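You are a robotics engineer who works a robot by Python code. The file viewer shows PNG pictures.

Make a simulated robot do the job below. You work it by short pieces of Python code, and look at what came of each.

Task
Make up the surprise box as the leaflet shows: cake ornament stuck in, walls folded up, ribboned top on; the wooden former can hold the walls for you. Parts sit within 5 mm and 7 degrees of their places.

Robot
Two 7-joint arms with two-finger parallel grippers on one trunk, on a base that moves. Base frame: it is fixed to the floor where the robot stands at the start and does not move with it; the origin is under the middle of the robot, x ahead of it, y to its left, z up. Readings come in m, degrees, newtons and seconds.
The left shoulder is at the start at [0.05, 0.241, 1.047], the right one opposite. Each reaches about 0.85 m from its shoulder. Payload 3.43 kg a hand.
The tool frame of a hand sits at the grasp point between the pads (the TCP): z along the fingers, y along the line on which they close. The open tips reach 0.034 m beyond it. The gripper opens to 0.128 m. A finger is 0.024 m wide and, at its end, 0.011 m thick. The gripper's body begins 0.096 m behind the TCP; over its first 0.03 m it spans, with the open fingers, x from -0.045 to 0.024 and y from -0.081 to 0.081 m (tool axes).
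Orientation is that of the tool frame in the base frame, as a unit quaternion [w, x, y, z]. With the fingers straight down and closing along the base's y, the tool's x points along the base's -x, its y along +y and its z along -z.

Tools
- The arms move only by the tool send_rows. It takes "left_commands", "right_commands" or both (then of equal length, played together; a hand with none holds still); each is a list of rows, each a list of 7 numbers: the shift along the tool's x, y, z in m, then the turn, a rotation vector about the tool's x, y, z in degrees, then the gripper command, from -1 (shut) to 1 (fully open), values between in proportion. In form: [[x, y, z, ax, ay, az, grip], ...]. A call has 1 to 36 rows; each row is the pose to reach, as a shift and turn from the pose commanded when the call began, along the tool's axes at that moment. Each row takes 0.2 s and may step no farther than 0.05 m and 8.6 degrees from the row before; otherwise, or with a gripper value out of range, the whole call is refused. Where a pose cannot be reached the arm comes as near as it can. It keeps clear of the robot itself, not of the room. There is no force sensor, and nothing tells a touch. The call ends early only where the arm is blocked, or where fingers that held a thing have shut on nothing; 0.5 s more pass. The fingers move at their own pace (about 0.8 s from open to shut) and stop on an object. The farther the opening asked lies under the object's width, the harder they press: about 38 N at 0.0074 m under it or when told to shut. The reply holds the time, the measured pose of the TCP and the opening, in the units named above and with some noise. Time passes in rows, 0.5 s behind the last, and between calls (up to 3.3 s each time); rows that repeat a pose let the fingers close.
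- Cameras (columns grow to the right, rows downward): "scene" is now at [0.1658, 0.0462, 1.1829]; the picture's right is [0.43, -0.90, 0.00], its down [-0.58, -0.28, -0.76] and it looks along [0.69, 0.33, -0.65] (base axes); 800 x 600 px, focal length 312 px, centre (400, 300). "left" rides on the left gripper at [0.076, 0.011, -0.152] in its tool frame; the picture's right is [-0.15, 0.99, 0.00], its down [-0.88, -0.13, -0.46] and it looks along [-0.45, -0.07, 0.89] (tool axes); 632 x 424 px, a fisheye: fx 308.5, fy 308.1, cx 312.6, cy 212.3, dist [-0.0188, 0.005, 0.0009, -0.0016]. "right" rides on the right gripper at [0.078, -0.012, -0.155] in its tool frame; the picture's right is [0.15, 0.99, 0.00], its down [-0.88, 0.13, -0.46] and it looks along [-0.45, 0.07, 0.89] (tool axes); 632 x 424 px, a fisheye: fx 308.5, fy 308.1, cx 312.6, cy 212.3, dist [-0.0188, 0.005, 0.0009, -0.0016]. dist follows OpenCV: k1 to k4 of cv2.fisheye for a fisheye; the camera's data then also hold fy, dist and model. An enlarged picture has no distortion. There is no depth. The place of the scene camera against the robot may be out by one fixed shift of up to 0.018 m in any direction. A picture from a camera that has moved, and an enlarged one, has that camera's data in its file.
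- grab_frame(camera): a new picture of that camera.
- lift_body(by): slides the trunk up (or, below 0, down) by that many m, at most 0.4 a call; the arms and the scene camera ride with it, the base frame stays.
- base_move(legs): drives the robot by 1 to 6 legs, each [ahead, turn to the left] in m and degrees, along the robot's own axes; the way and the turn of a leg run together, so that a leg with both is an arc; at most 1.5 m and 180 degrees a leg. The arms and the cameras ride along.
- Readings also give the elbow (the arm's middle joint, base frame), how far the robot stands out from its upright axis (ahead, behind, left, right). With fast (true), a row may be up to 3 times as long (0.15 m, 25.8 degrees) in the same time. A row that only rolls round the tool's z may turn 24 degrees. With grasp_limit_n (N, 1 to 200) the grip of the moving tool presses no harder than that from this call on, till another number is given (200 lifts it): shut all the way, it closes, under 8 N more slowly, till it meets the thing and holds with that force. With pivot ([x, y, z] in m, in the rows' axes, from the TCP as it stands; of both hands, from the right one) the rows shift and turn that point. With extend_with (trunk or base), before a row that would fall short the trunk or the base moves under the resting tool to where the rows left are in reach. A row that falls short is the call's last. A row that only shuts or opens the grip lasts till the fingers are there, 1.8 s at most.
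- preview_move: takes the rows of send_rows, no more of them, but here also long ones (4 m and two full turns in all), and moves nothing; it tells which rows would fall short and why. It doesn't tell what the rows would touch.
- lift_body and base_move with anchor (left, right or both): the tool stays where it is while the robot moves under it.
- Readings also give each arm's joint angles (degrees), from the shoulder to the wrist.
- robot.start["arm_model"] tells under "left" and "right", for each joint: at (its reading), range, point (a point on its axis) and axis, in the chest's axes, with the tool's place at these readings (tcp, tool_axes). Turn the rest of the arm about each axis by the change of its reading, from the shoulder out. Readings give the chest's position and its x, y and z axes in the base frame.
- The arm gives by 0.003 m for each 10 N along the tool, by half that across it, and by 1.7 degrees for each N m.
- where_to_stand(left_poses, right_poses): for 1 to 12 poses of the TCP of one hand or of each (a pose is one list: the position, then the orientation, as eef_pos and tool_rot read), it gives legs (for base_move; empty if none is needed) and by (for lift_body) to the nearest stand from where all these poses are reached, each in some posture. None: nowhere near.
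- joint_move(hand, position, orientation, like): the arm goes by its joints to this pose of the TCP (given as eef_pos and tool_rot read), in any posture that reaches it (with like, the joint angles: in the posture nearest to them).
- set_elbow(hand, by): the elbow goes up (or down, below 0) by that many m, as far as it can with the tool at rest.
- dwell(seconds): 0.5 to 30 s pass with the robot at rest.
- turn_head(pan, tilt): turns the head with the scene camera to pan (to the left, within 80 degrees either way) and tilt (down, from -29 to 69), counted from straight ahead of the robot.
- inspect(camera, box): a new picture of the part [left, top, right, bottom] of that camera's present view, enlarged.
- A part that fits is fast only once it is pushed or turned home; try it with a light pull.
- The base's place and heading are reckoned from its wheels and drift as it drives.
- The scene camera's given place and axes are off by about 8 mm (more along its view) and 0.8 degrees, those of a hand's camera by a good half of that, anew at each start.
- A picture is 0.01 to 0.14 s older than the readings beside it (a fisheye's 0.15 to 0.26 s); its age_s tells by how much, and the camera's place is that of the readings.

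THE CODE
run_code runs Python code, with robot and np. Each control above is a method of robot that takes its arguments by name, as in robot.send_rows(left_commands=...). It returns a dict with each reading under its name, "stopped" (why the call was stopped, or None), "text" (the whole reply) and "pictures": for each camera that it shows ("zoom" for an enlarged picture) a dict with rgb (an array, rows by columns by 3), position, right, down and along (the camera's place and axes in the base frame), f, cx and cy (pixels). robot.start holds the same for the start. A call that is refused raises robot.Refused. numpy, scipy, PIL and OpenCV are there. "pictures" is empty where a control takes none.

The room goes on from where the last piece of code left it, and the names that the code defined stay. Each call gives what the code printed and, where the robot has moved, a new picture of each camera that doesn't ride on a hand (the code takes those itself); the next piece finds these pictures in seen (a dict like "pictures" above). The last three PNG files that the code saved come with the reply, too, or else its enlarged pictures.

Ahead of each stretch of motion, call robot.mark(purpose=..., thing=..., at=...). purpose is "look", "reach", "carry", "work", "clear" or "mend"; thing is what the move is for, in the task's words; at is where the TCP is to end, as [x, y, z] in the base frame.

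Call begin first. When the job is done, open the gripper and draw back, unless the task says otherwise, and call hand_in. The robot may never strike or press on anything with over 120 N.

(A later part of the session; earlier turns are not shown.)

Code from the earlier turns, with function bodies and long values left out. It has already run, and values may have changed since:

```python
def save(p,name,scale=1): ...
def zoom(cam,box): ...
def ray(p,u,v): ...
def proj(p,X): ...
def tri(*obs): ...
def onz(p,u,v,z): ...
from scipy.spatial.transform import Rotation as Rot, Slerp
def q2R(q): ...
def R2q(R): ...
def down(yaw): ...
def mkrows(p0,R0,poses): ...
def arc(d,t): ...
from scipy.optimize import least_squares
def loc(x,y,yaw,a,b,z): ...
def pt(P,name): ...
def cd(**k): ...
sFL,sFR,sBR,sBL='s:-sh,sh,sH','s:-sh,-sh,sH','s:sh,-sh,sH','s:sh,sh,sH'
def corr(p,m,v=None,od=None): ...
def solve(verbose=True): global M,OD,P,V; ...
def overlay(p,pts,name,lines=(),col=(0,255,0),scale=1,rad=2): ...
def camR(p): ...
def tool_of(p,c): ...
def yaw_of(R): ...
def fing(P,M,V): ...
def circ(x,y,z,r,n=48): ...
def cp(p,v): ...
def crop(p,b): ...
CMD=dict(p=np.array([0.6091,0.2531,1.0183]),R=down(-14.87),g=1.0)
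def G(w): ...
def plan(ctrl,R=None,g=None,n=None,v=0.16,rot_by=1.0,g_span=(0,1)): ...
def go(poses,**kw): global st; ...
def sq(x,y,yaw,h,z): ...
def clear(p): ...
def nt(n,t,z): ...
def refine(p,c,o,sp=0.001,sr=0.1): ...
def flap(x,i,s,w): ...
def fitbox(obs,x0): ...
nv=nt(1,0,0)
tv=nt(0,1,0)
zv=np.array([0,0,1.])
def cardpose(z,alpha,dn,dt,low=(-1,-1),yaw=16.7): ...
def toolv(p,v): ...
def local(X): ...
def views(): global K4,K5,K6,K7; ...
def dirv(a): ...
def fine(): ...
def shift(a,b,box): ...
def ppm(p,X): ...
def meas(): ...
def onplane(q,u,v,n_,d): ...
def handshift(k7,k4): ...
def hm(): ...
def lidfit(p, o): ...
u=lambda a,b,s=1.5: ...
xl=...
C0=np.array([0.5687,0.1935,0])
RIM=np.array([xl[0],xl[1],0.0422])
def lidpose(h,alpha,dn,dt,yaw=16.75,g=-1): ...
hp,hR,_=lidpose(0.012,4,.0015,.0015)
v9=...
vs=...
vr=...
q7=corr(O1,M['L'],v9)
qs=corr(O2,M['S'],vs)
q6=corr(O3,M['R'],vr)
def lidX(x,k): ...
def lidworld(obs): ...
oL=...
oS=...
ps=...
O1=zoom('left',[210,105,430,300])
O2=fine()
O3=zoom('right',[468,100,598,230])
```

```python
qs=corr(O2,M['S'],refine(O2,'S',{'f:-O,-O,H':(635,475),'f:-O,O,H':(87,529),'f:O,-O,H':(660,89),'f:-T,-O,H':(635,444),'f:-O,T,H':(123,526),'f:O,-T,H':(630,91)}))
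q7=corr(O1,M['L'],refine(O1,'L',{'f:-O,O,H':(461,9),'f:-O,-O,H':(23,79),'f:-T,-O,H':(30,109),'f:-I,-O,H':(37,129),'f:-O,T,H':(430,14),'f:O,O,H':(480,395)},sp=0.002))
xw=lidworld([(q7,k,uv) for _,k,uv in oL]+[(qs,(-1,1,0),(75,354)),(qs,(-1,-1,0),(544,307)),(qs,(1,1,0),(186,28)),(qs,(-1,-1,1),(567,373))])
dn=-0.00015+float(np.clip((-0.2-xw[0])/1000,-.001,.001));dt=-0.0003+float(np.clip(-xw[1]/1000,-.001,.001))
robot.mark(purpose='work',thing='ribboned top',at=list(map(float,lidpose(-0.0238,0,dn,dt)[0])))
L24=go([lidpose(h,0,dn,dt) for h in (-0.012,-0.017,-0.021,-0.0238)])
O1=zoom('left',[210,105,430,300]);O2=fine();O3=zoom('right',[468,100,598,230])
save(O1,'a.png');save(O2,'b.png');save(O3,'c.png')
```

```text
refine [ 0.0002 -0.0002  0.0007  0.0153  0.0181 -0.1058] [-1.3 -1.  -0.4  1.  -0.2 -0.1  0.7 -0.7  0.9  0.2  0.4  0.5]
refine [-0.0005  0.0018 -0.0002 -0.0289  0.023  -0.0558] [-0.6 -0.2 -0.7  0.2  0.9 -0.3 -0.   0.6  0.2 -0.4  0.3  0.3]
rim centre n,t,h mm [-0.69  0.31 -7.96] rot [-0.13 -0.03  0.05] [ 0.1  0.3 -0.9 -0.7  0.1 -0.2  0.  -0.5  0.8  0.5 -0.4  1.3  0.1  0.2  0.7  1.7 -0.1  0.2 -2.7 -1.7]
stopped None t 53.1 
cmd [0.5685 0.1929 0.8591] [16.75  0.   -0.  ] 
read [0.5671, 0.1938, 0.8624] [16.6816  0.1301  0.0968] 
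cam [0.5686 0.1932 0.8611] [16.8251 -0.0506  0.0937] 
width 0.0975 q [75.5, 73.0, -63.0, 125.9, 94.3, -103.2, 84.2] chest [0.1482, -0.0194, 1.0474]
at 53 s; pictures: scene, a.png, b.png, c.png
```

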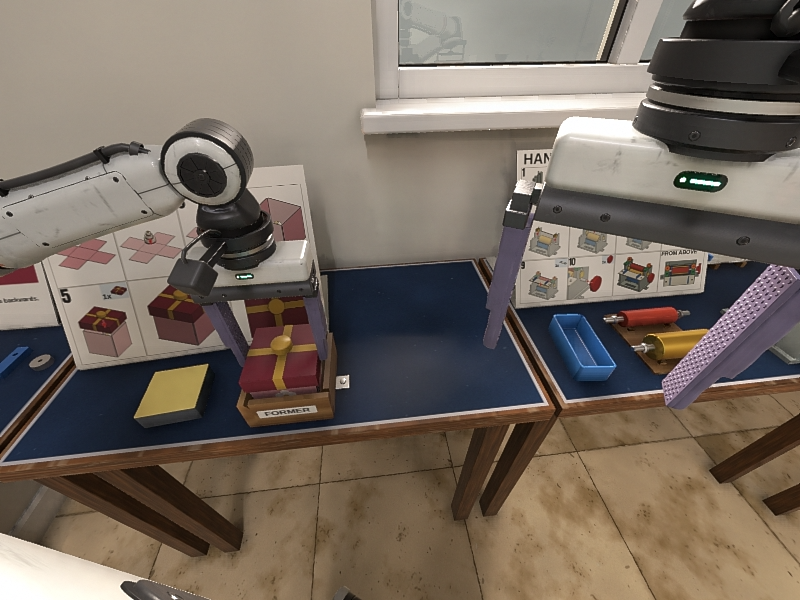

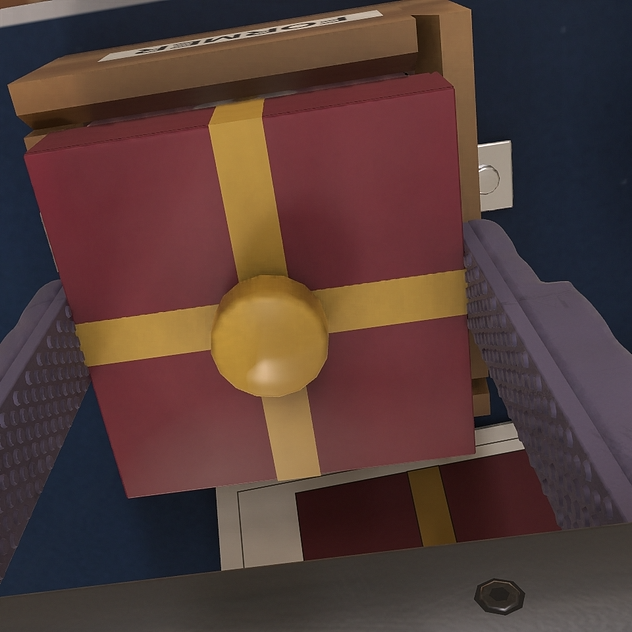

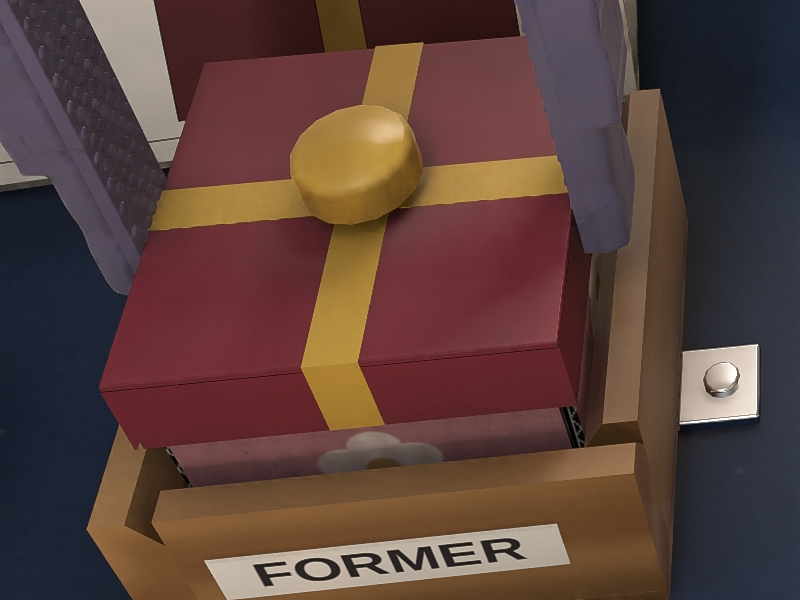

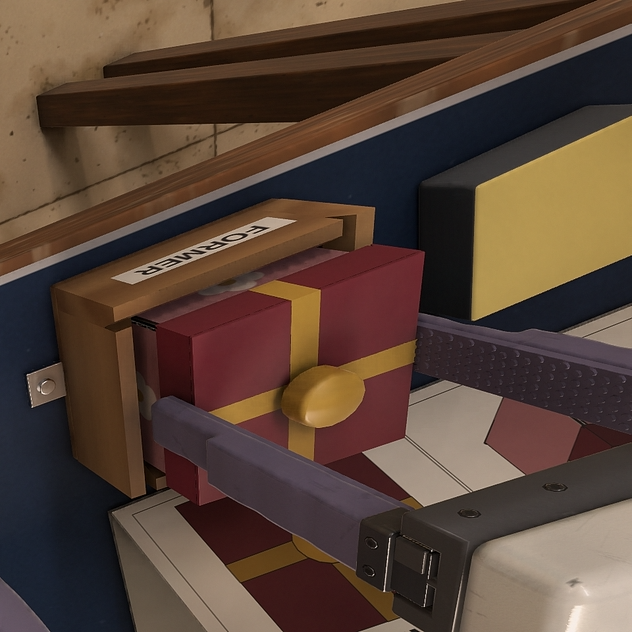

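```python
robot.mark(purpose='clear',thing='ribboned top',at=[0.50,0.29,0.99])
p_,R_,_=lidpose(-0.0218,0,dn,dt)
CMDsave=dict(CMD)
CMD.update(p=p_,g=G(0.122));rest=plan([(p_[0],p_[1],0.96),(0.50,0.29,0.99)],n=7,g=1.0);CMD.update(CMDsave)
L25=go([(p_,R_,-1),(p_,R_,G(0.122))]+rest)
O2=fine();O3=zoom('right',[468,100,598,230]);O1=zoom('left',[120,100,320,300])
save(O1,'a.png');save(O2,'b.png');save(O3,'c.png')
```

```text
PREVIEW left hand would fall short: row 8, 9 (row 8: joint 1, 6 at its end (1 is at the shoulder); short by 0.007 m and 0.0 degrees; another posture of the arm reaches the last pose; with extend_with the robot looks for a place from which the rows are in reach)
Traceback (most recent call last):
  File "code61", line 5, in <module>
    L25=go([(p_,R_,-1),(p_,R_,G(0.122))]+rest)
  File "code18", line 22, in go
    if 'every row' not in pv: print('PREVIEW',pv);raise RuntimeError('not in reach')
                                                  ^^^^^^^^^^^^^^^^^^^^^^^^^^^^^^^^^^
RuntimeError: not in reach
at 53 s; pictures: scene
```

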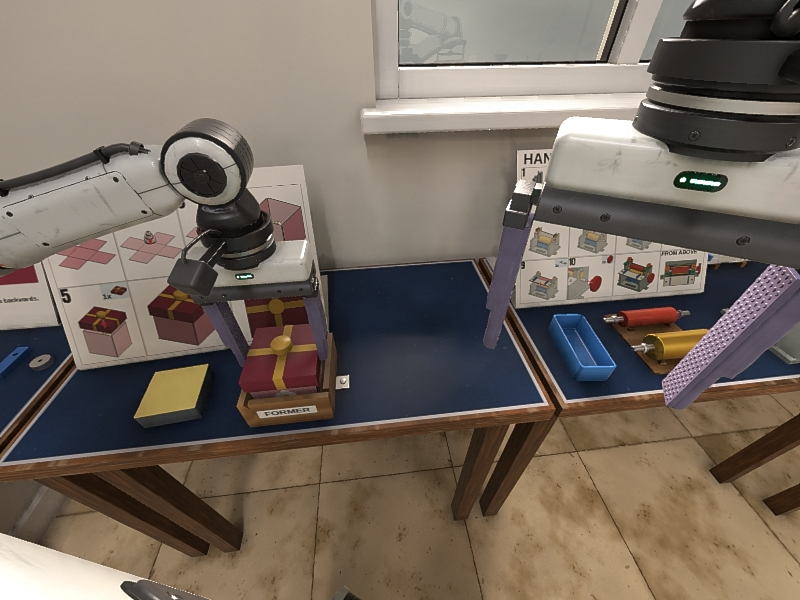

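```python
for end in [(0.52,0.33,0.97),(0.52,0.34,0.955),(0.52,0.35,0.94)]:
    CMD.update(p=p_,g=G(0.122));rest=plan([(p_[0],p_[1],0.90),(p_[0],p_[1]+0.005,0.945),end],n=8,g=1.0);CMD.update(CMDsave)
    ps=[(p_,R_,-1),(p_,R_,G(0.122))]+rest
    if 'every row' in robot.preview_move(left_commands=mkrows(CMD['p'],CMD['R'],ps))['text']: break
print(end,[np.round(local(a)-[0,0,0.034],3) for a,_,_ in rest])
assert all(abs(local(a)[1])<0.008 or a[2]-0.034>0.865 for a,_,_ in rest)
robot.mark(purpose='clear',thing='ribboned top',at=list(end))
L25=go(ps)
O2=fine();O3=zoom('right',[468,100,598,230]);O1=zoom('left',[100,90,260,250])
save(O1,'a.png');save(O2,'b.png');save(O3,'c.png')
```

```text
(0.52, 0.34, 0.955) [array([-0.001, -0.001,  0.842]), array([-0.001, -0.   ,  0.868]), array([-0.001,  0.009,  0.898]), array([-0.002,  0.044,  0.909]), array([-0.003,  0.08 ,  0.914]), array([-0.004,  0.113,  0.918]), array([-0.005,  0.139,  0.92 ]), array([-0.005,  0.154,  0.921])]
stopped None t 56.0 
cmd [0.52  0.34  0.955] [16.75  0.   -0.  ] 
read [0.5198, 0.3404, 0.9558] [16.7952 -0.1134  0.0167] 
cam [0.5195 0.3417 0.9567] [16.8075  0.0675  0.0711] 
width 0.1254 q [82.7, 99.8, -52.6, 122.5, 108.4, -114.2, 58.9] chest [0.1487, -0.0192, 1.0473]
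at 56 s; pictures: scene, a.png, b.png, c.png
```

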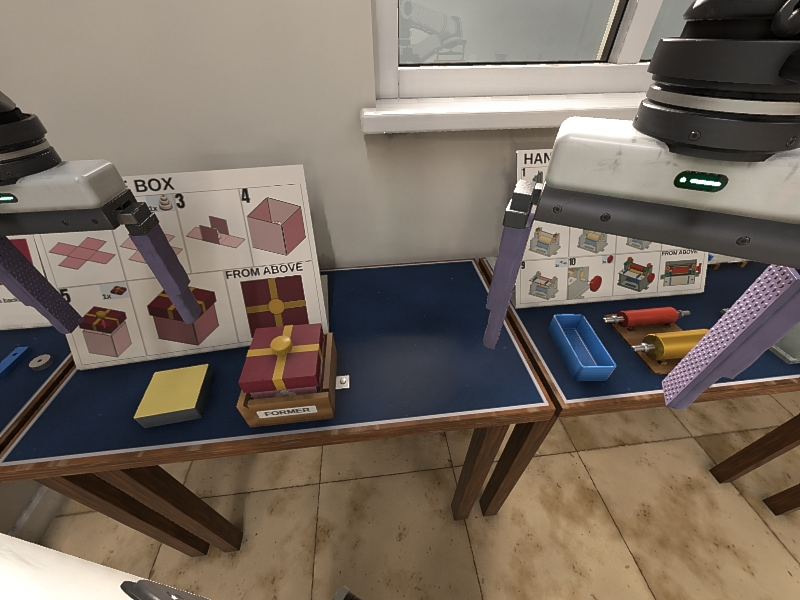

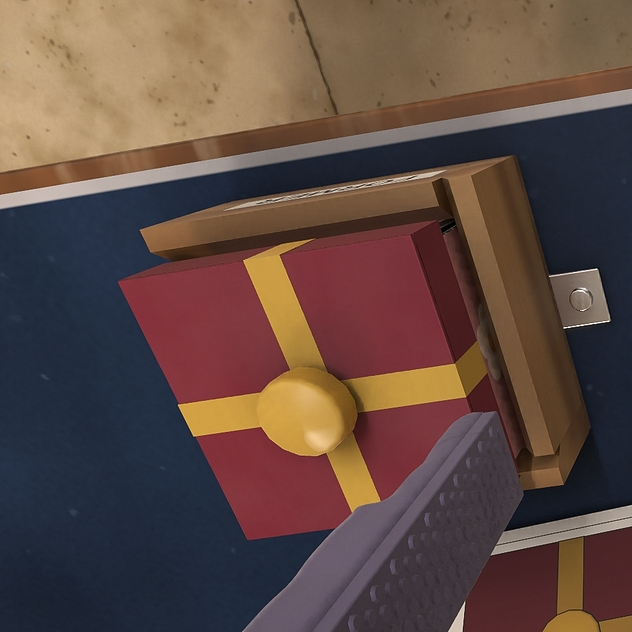

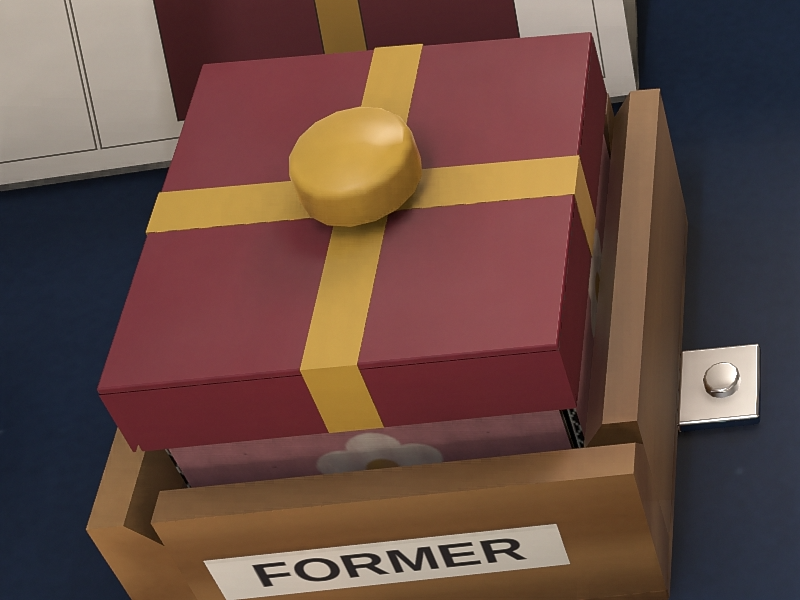

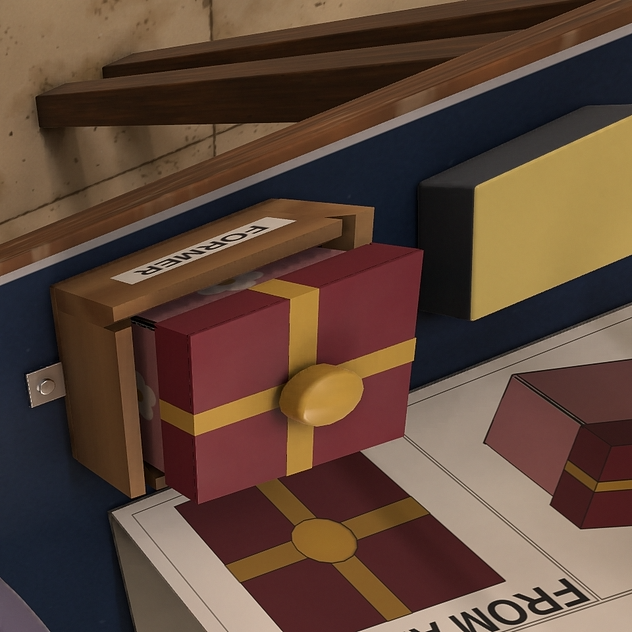

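```python
qs=corr(O2,M['S'],refine(O2,'S',{'f:-O,-O,H':(635,475),'f:-O,O,H':(87,529),'f:O,-O,H':(660,89),'f:-T,-O,H':(635,444),'f:-O,T,H':(123,526),'f:O,-T,H':(630,91)}))
q7=corr(O1,M['L'],refine(O1,'L',{'f:-O,O,H':(470,174),'f:-O,-O,H':(139,230),'f:-T,-O,H':(151,254),'f:O,O,H':(564,484),'f:-O,O,0':(513,155)},sp=0.002))
q6=corr(O3,M['R'],refine(O3,'R',{'f:-O,-O,0':(50,285),'f:-O,-O,H':(112,306),sFR:(476,186),'f:O,-O,H':(131,498),'f:-O,O,H':(375,207)}))
xw=lidworld([(qs,(-1,1,0),(97,388)),(qs,(-1,-1,0),(555,344)),(qs,(1,1,0),(204,65)),(qs,(1,-1,0),(590,33)),(q7,(-1,1,0),(411,235)),(q7,(-1,-1,0),(118,282)),(q7,(1,-1,0),(248,541)),(q6,(-1,1,0),(423,251)),(q6,(-1,-1,0),(190,334)),(q6,(1,-1,0),(198,503)),(q6,(1,1,0),(404,435))])
```

```text
refine [ 0.0001 -0.0003  0.0006  0.0202  0.0146 -0.1066] [-1.4 -1.  -0.4  1.1 -0.1 -0.1  0.7 -0.7  0.8  0.2  0.5  0.4]
refine [-0.0012  0.0011  0.0002 -0.02   -0.0381  0.0939] [-0.1  1.3  0.3  0.2 -0.8 -1.  -0.9 -0.4  1.4 -0.2]
refine [ 0.0008 -0.0007  0.0004  0.0055  0.015  -0.0864] [ 0.1  0.2  0.9  0.7 -0.1  0.1  0.8 -0.8 -1.  -0.6]
rim centre n,t,h mm [ -0.35   0.31 -21.45] rot [-0.12  0.23 -0.1 ] [ 0.   0.5  0.7  0.4 -0.1 -0.4  1.1 -0.7  0.1  0.2  0.3  0.3  0.3 -1.1  0.8 -1.3  1.5  1.6  0.6 -0.4 -0.6  0. ]
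at 56 s; pictures: none, as the robot has not moved
```

Request:
hand_in()

```text
Handed in.
```

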